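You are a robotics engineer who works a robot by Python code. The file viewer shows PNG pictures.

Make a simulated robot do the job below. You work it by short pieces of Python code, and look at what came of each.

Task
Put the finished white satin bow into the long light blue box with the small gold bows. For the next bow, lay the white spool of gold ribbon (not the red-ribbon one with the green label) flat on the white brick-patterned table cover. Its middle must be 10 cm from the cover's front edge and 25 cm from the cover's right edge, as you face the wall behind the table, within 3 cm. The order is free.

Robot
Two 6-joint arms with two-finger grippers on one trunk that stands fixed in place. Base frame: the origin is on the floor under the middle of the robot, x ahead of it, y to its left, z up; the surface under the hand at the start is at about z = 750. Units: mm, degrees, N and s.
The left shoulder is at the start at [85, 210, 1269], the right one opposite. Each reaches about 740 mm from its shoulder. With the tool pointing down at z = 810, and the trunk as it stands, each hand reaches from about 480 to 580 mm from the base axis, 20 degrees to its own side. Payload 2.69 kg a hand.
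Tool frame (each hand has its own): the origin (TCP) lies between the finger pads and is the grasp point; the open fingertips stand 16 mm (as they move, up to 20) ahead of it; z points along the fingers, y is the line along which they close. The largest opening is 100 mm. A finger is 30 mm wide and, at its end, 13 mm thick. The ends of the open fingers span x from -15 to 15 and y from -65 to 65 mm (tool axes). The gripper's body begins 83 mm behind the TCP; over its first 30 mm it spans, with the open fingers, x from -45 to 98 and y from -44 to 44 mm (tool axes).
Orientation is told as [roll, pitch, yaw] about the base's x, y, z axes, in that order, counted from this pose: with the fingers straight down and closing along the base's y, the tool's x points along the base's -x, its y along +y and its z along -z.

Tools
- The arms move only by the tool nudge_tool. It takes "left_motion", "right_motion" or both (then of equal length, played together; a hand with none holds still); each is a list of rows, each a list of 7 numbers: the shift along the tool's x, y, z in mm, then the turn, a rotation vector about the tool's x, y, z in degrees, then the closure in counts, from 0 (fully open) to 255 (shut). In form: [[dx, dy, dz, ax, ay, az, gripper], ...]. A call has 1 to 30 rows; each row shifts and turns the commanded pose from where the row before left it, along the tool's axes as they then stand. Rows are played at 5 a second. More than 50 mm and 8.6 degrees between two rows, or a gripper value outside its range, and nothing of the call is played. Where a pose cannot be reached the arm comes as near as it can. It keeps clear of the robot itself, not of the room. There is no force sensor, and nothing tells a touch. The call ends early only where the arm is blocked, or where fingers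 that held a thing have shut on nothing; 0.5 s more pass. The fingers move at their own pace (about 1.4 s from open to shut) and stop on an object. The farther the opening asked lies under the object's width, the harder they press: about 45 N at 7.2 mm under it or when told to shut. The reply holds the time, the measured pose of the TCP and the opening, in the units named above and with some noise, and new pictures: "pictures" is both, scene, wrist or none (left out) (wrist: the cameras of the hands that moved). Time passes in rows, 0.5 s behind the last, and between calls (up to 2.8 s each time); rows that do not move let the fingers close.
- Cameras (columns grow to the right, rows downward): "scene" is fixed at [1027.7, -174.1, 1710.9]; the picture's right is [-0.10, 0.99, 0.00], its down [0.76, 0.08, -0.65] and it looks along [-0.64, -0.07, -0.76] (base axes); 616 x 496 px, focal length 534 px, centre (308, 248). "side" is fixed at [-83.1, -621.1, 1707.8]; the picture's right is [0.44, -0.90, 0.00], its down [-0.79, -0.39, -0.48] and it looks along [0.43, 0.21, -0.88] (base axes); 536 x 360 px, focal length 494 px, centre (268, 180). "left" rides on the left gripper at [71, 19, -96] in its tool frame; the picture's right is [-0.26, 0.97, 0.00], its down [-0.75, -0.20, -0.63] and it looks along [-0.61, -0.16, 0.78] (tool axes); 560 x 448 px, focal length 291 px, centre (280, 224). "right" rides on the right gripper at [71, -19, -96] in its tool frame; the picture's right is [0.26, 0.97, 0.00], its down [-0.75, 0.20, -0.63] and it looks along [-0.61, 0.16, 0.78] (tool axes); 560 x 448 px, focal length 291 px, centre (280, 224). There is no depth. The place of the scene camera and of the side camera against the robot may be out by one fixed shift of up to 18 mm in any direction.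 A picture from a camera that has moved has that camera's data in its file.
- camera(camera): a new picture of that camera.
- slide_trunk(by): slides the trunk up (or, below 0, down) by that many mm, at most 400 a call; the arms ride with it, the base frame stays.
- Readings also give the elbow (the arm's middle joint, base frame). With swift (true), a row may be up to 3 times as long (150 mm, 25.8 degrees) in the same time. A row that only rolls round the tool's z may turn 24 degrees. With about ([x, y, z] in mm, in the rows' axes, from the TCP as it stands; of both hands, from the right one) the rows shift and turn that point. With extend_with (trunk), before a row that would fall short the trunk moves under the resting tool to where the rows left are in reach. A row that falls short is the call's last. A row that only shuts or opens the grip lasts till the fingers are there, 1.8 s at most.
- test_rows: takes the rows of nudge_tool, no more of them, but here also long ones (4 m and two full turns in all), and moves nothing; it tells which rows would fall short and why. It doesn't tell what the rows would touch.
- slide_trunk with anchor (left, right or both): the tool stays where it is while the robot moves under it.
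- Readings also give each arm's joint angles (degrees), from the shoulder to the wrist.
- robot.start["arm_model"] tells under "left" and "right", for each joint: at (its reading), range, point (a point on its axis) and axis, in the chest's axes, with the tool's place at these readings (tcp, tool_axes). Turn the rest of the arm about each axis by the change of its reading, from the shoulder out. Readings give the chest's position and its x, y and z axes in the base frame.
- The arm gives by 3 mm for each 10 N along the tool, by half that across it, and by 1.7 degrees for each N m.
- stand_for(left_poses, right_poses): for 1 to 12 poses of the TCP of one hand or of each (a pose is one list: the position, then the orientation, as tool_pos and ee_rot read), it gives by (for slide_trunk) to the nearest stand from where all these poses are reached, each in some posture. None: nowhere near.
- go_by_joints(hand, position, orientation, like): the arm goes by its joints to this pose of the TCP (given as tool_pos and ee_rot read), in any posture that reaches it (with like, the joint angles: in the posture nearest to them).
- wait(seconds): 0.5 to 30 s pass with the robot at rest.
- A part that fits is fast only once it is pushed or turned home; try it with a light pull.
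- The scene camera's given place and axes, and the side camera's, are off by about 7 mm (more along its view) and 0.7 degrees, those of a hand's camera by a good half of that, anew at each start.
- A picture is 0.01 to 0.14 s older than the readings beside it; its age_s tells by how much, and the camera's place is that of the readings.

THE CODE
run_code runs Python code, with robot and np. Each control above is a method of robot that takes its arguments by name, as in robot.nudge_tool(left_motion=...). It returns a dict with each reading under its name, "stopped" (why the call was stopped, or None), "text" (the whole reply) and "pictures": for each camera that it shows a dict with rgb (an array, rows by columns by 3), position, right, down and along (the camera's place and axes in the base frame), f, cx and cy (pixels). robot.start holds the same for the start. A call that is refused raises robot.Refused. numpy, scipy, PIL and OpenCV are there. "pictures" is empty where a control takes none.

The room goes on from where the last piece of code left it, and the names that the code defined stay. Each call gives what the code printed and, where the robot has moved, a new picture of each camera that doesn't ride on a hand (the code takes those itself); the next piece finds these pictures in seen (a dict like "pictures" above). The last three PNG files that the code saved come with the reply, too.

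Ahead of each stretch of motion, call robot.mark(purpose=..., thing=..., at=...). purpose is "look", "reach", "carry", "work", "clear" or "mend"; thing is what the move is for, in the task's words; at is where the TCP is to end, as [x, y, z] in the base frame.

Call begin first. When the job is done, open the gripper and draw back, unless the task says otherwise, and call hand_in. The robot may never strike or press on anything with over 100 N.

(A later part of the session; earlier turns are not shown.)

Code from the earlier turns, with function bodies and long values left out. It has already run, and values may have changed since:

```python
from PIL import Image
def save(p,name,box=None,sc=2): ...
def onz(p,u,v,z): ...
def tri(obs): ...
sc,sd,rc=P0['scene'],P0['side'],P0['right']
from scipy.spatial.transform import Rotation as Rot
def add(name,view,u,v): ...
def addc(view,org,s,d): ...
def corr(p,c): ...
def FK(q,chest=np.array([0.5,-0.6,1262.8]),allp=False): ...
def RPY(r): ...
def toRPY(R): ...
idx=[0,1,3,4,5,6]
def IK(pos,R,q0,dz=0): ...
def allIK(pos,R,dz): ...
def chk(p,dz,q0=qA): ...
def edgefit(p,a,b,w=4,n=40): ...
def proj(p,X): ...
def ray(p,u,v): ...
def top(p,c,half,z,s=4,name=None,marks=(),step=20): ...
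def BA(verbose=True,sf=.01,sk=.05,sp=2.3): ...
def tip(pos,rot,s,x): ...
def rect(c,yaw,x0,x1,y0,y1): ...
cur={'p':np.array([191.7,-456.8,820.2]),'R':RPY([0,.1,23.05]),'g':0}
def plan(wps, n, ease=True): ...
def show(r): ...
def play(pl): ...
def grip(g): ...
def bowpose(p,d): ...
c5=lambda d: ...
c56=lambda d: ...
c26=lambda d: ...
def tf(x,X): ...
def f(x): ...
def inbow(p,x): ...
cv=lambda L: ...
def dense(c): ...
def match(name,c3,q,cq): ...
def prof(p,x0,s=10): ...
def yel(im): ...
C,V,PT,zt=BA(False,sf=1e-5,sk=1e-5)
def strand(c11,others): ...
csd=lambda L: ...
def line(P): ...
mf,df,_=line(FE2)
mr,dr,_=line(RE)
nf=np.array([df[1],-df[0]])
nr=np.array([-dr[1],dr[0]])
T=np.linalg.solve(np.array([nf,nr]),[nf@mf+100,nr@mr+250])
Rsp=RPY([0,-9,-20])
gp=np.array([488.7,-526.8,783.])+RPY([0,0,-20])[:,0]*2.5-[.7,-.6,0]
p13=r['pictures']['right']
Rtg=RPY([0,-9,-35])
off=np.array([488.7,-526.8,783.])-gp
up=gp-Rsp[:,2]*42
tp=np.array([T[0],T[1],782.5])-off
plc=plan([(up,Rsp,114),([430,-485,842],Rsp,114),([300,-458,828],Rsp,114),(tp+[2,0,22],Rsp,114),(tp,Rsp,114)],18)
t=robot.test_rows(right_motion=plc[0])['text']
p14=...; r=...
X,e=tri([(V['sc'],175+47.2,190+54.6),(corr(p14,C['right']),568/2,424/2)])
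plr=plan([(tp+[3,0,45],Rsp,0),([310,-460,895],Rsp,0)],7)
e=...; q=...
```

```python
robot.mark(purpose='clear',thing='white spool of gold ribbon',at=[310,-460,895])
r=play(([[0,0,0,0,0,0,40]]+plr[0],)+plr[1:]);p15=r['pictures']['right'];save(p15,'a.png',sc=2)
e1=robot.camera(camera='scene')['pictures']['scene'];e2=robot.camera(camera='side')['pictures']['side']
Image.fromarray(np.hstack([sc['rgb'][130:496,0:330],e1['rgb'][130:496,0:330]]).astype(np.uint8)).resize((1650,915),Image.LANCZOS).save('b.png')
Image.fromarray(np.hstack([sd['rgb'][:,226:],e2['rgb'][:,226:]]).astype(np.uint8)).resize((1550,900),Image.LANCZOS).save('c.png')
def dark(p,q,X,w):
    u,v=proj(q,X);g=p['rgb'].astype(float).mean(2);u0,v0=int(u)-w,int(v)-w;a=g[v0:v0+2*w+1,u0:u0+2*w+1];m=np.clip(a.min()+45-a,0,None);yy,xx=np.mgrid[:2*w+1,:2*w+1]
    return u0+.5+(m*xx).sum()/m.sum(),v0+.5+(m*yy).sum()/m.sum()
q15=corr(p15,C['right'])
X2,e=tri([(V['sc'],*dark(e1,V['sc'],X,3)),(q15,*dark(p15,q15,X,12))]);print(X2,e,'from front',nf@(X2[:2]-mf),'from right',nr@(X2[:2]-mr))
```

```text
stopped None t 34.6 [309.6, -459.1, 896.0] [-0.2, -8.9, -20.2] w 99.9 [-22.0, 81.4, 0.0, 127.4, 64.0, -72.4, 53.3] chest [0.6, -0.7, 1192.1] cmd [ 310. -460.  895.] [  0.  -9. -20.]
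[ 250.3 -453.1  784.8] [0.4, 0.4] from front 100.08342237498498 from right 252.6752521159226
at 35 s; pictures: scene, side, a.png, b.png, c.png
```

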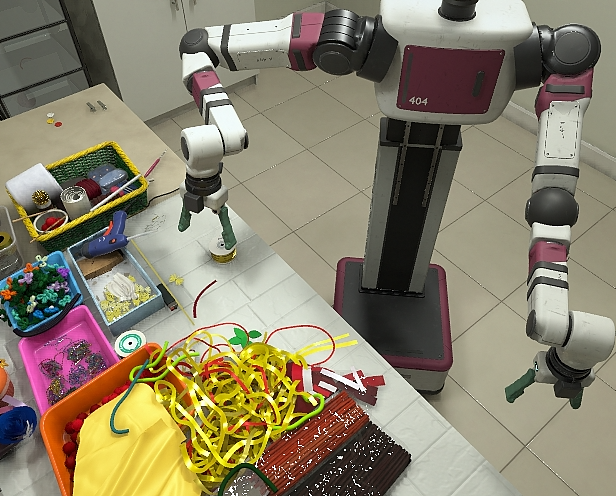

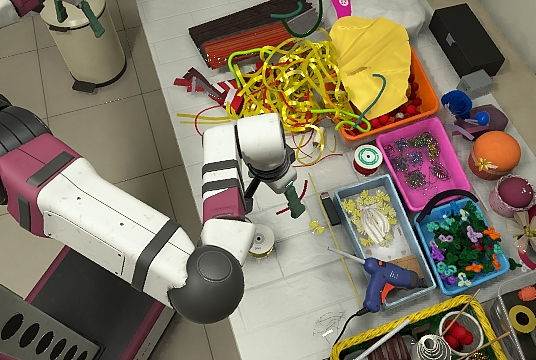

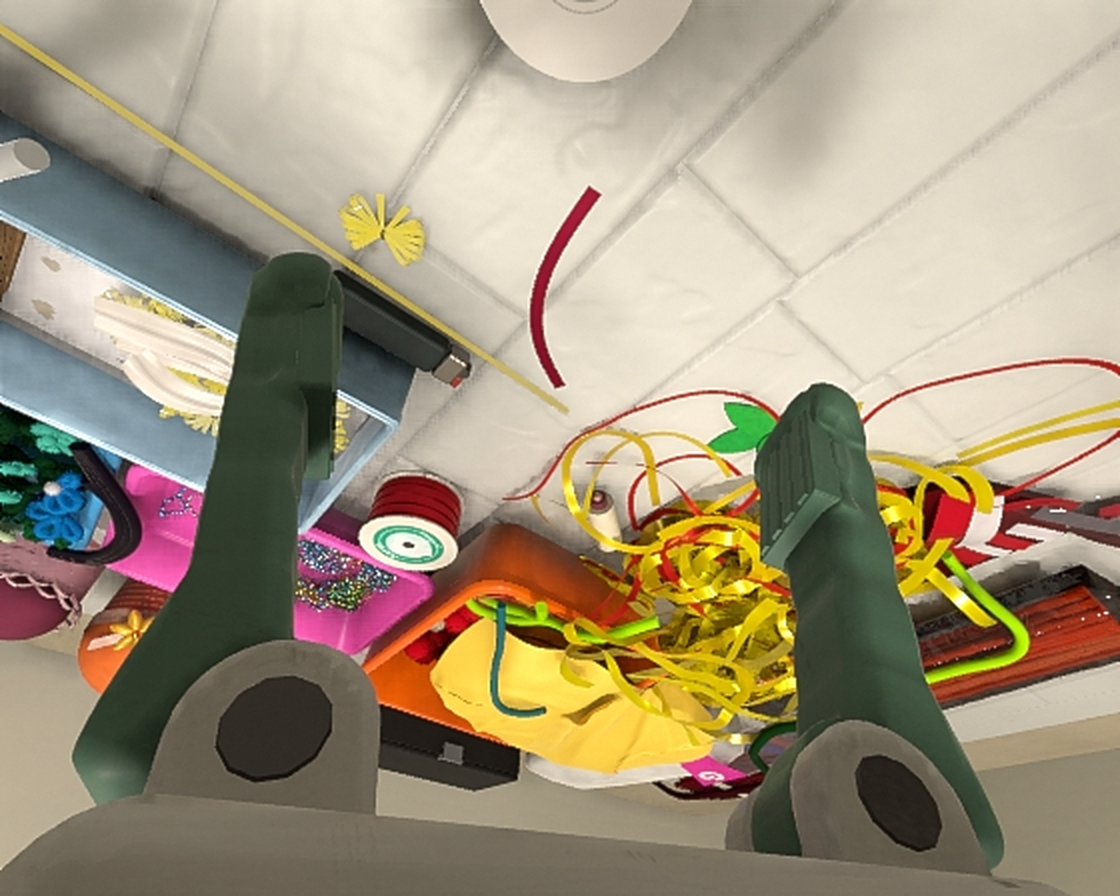

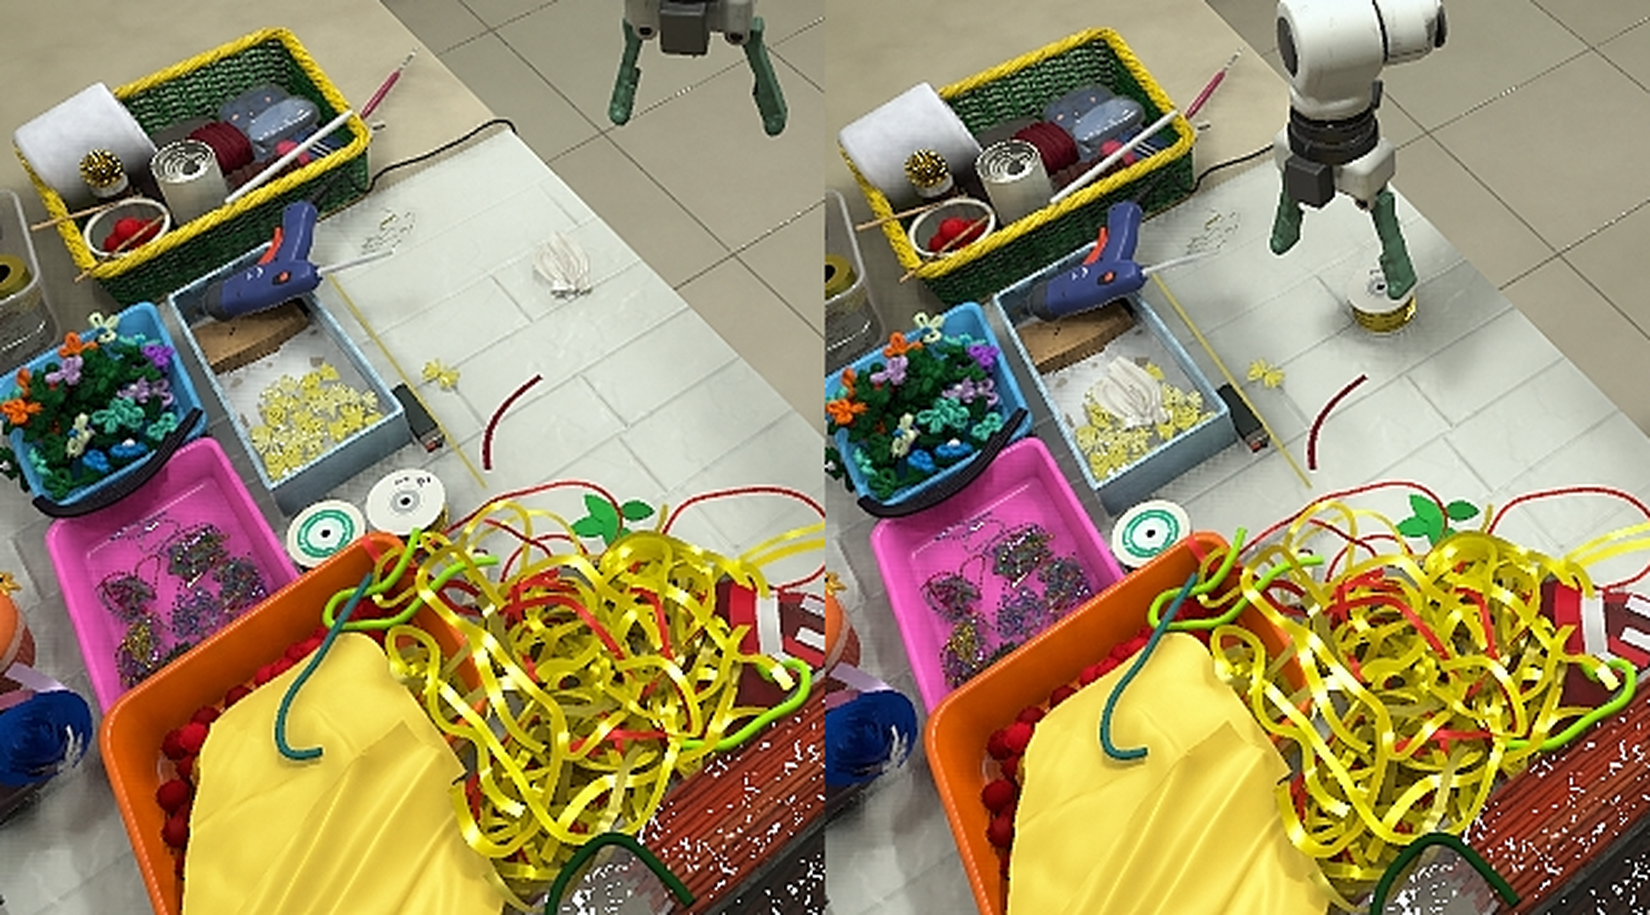

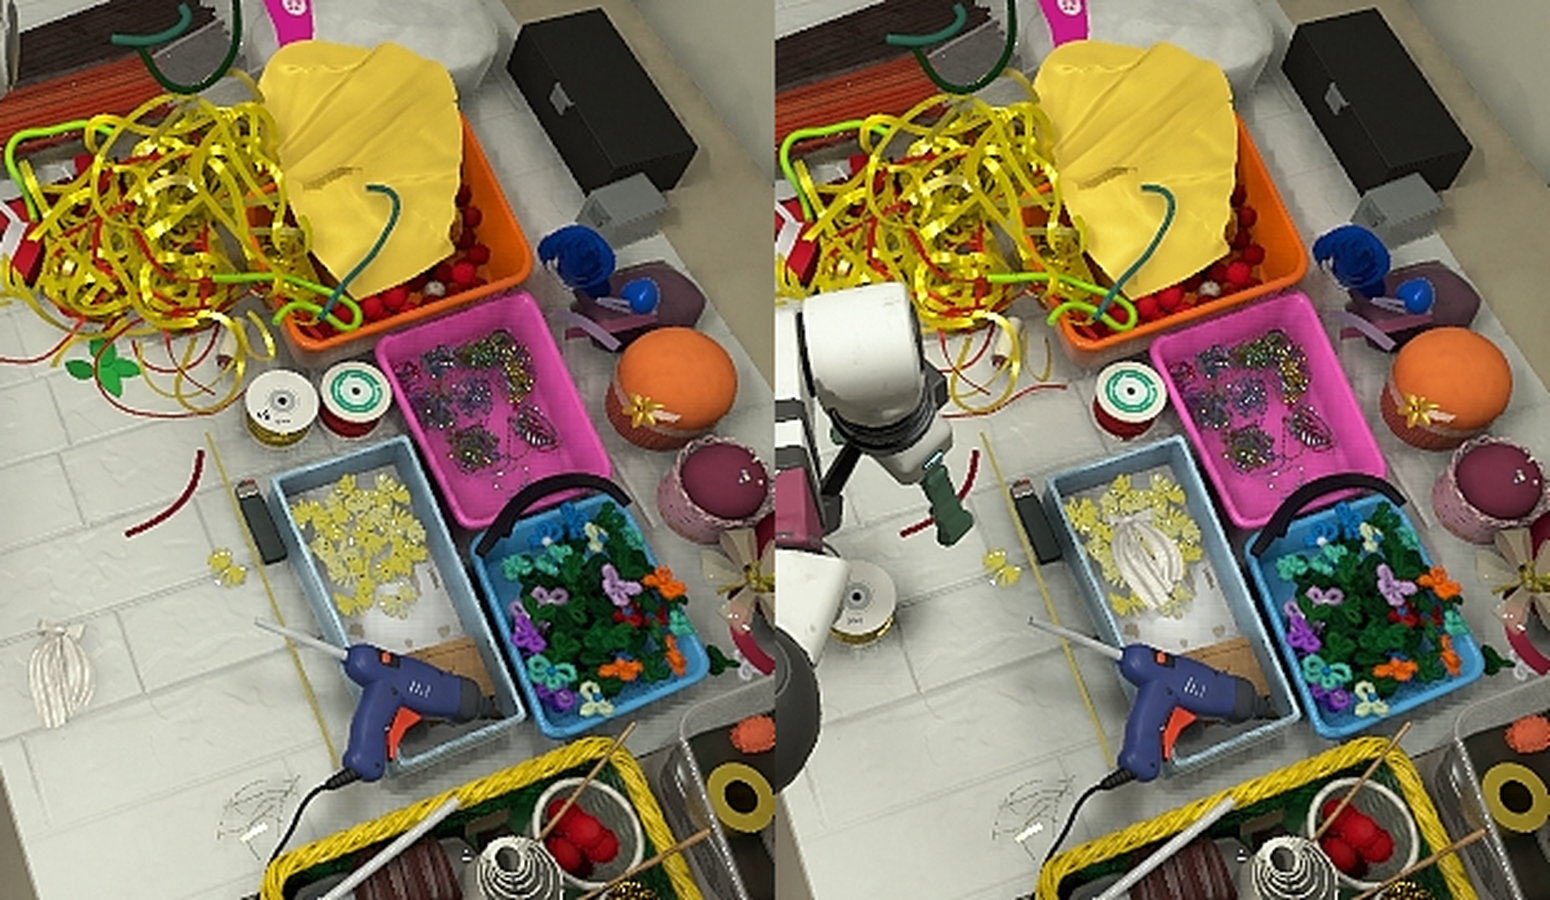

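```python
X3,e=tri([(V['sc'],*dark(e1,V['sc'],X,1)),(V['sd'],*dark(e2,V['sd'],X,3))]);print(X3,e,'from front',nf@(X3[:2]-mf),'from right',nr@(X3[:2]-mr))
print('bow knot',tri([(V['p11'],178/2.5,88/2.5),(V['sd'],300+338/5,120+440/5)]),'rim',PT['bFL'][2])
for nm,a,b,q in (('scene',sc,e1,V['sc']),('side',sd,e2,V['sd'])): print('red spool',nm,dark(a,q,PT['red'],3),dark(b,q,PT['red'],3))
Image.fromarray(np.hstack([sd['rgb'][110:260,300:410],e2['rgb'][110:260,300:410]]).astype(np.uint8)).resize((1540,1050),Image.LANCZOS).save('c.png')
```

```text
[ 248.6 -453.6  782.6] [0.2, 0.2] from front 99.23988936722677 from right 251.1189709689675
bow knot (array([ 414.1, -623.9,  772.7]), [0.3, 0.3]) rim 796.3083342891103
red spool scene (np.float64(130.43004926108375), np.float64(343.42906403940884)) (np.float64(130.44324631101023), np.float64(343.31157775255394))
red spool side (np.float64(368.2408637873754), np.float64(156.63953488372093)) (np.float64(368.2752161383285), np.float64(156.65273775216139))
at 35 s; pictures: c.png
```

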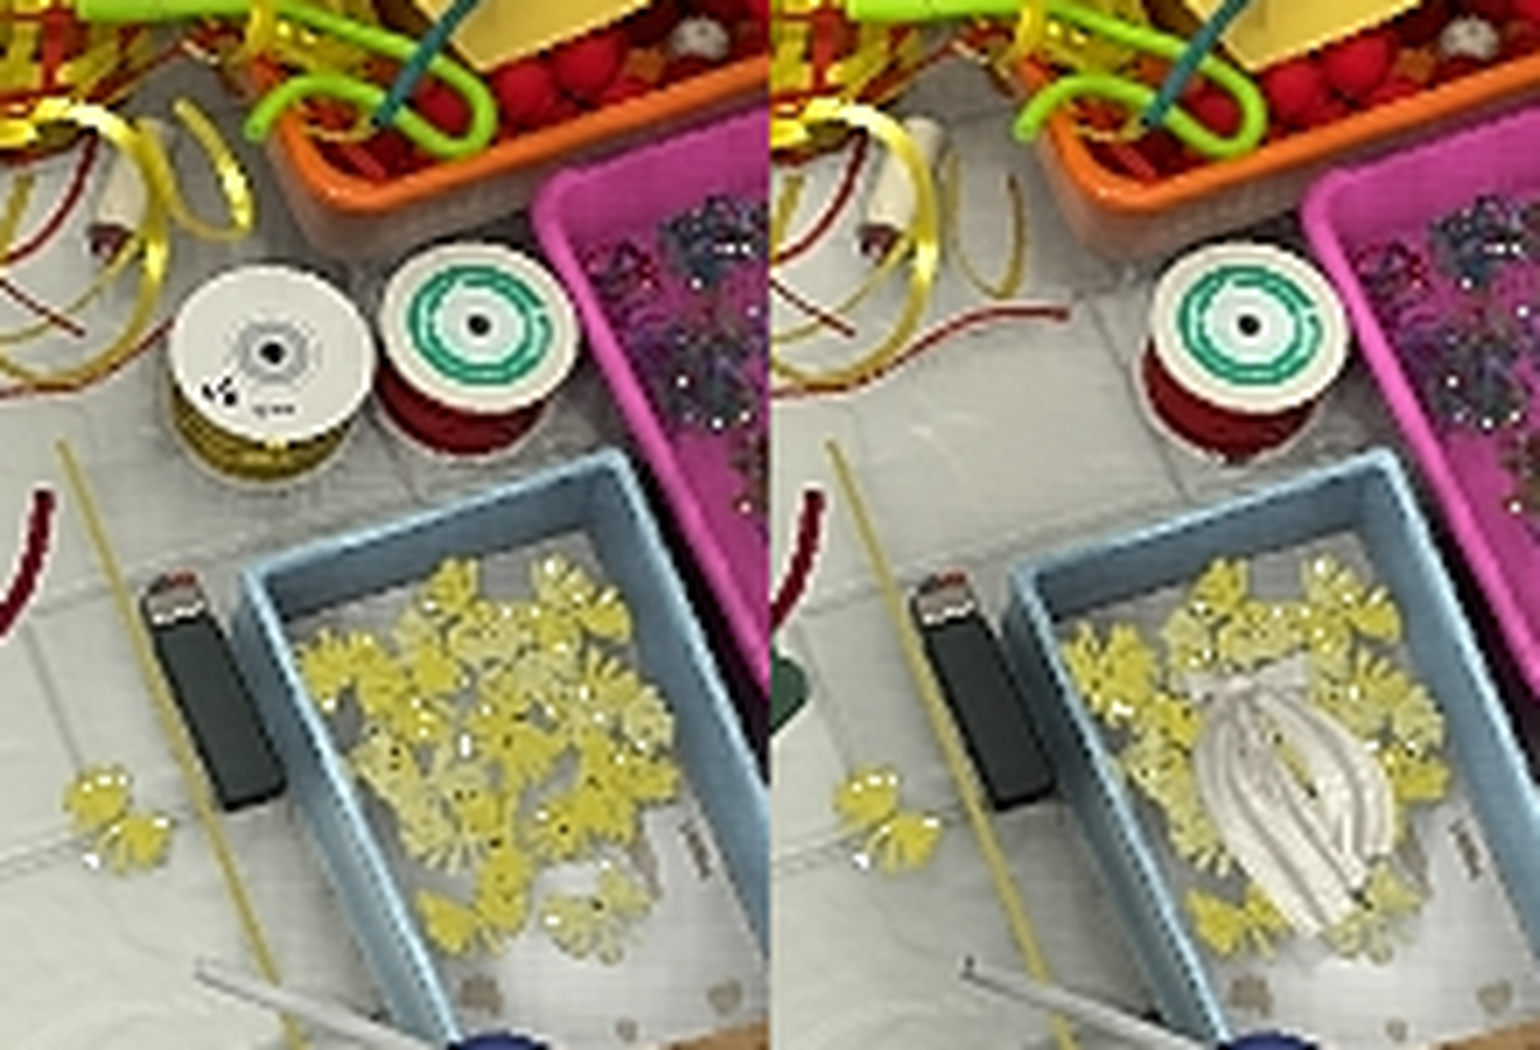

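Request:
hand_in()

```text
Handed in.
```

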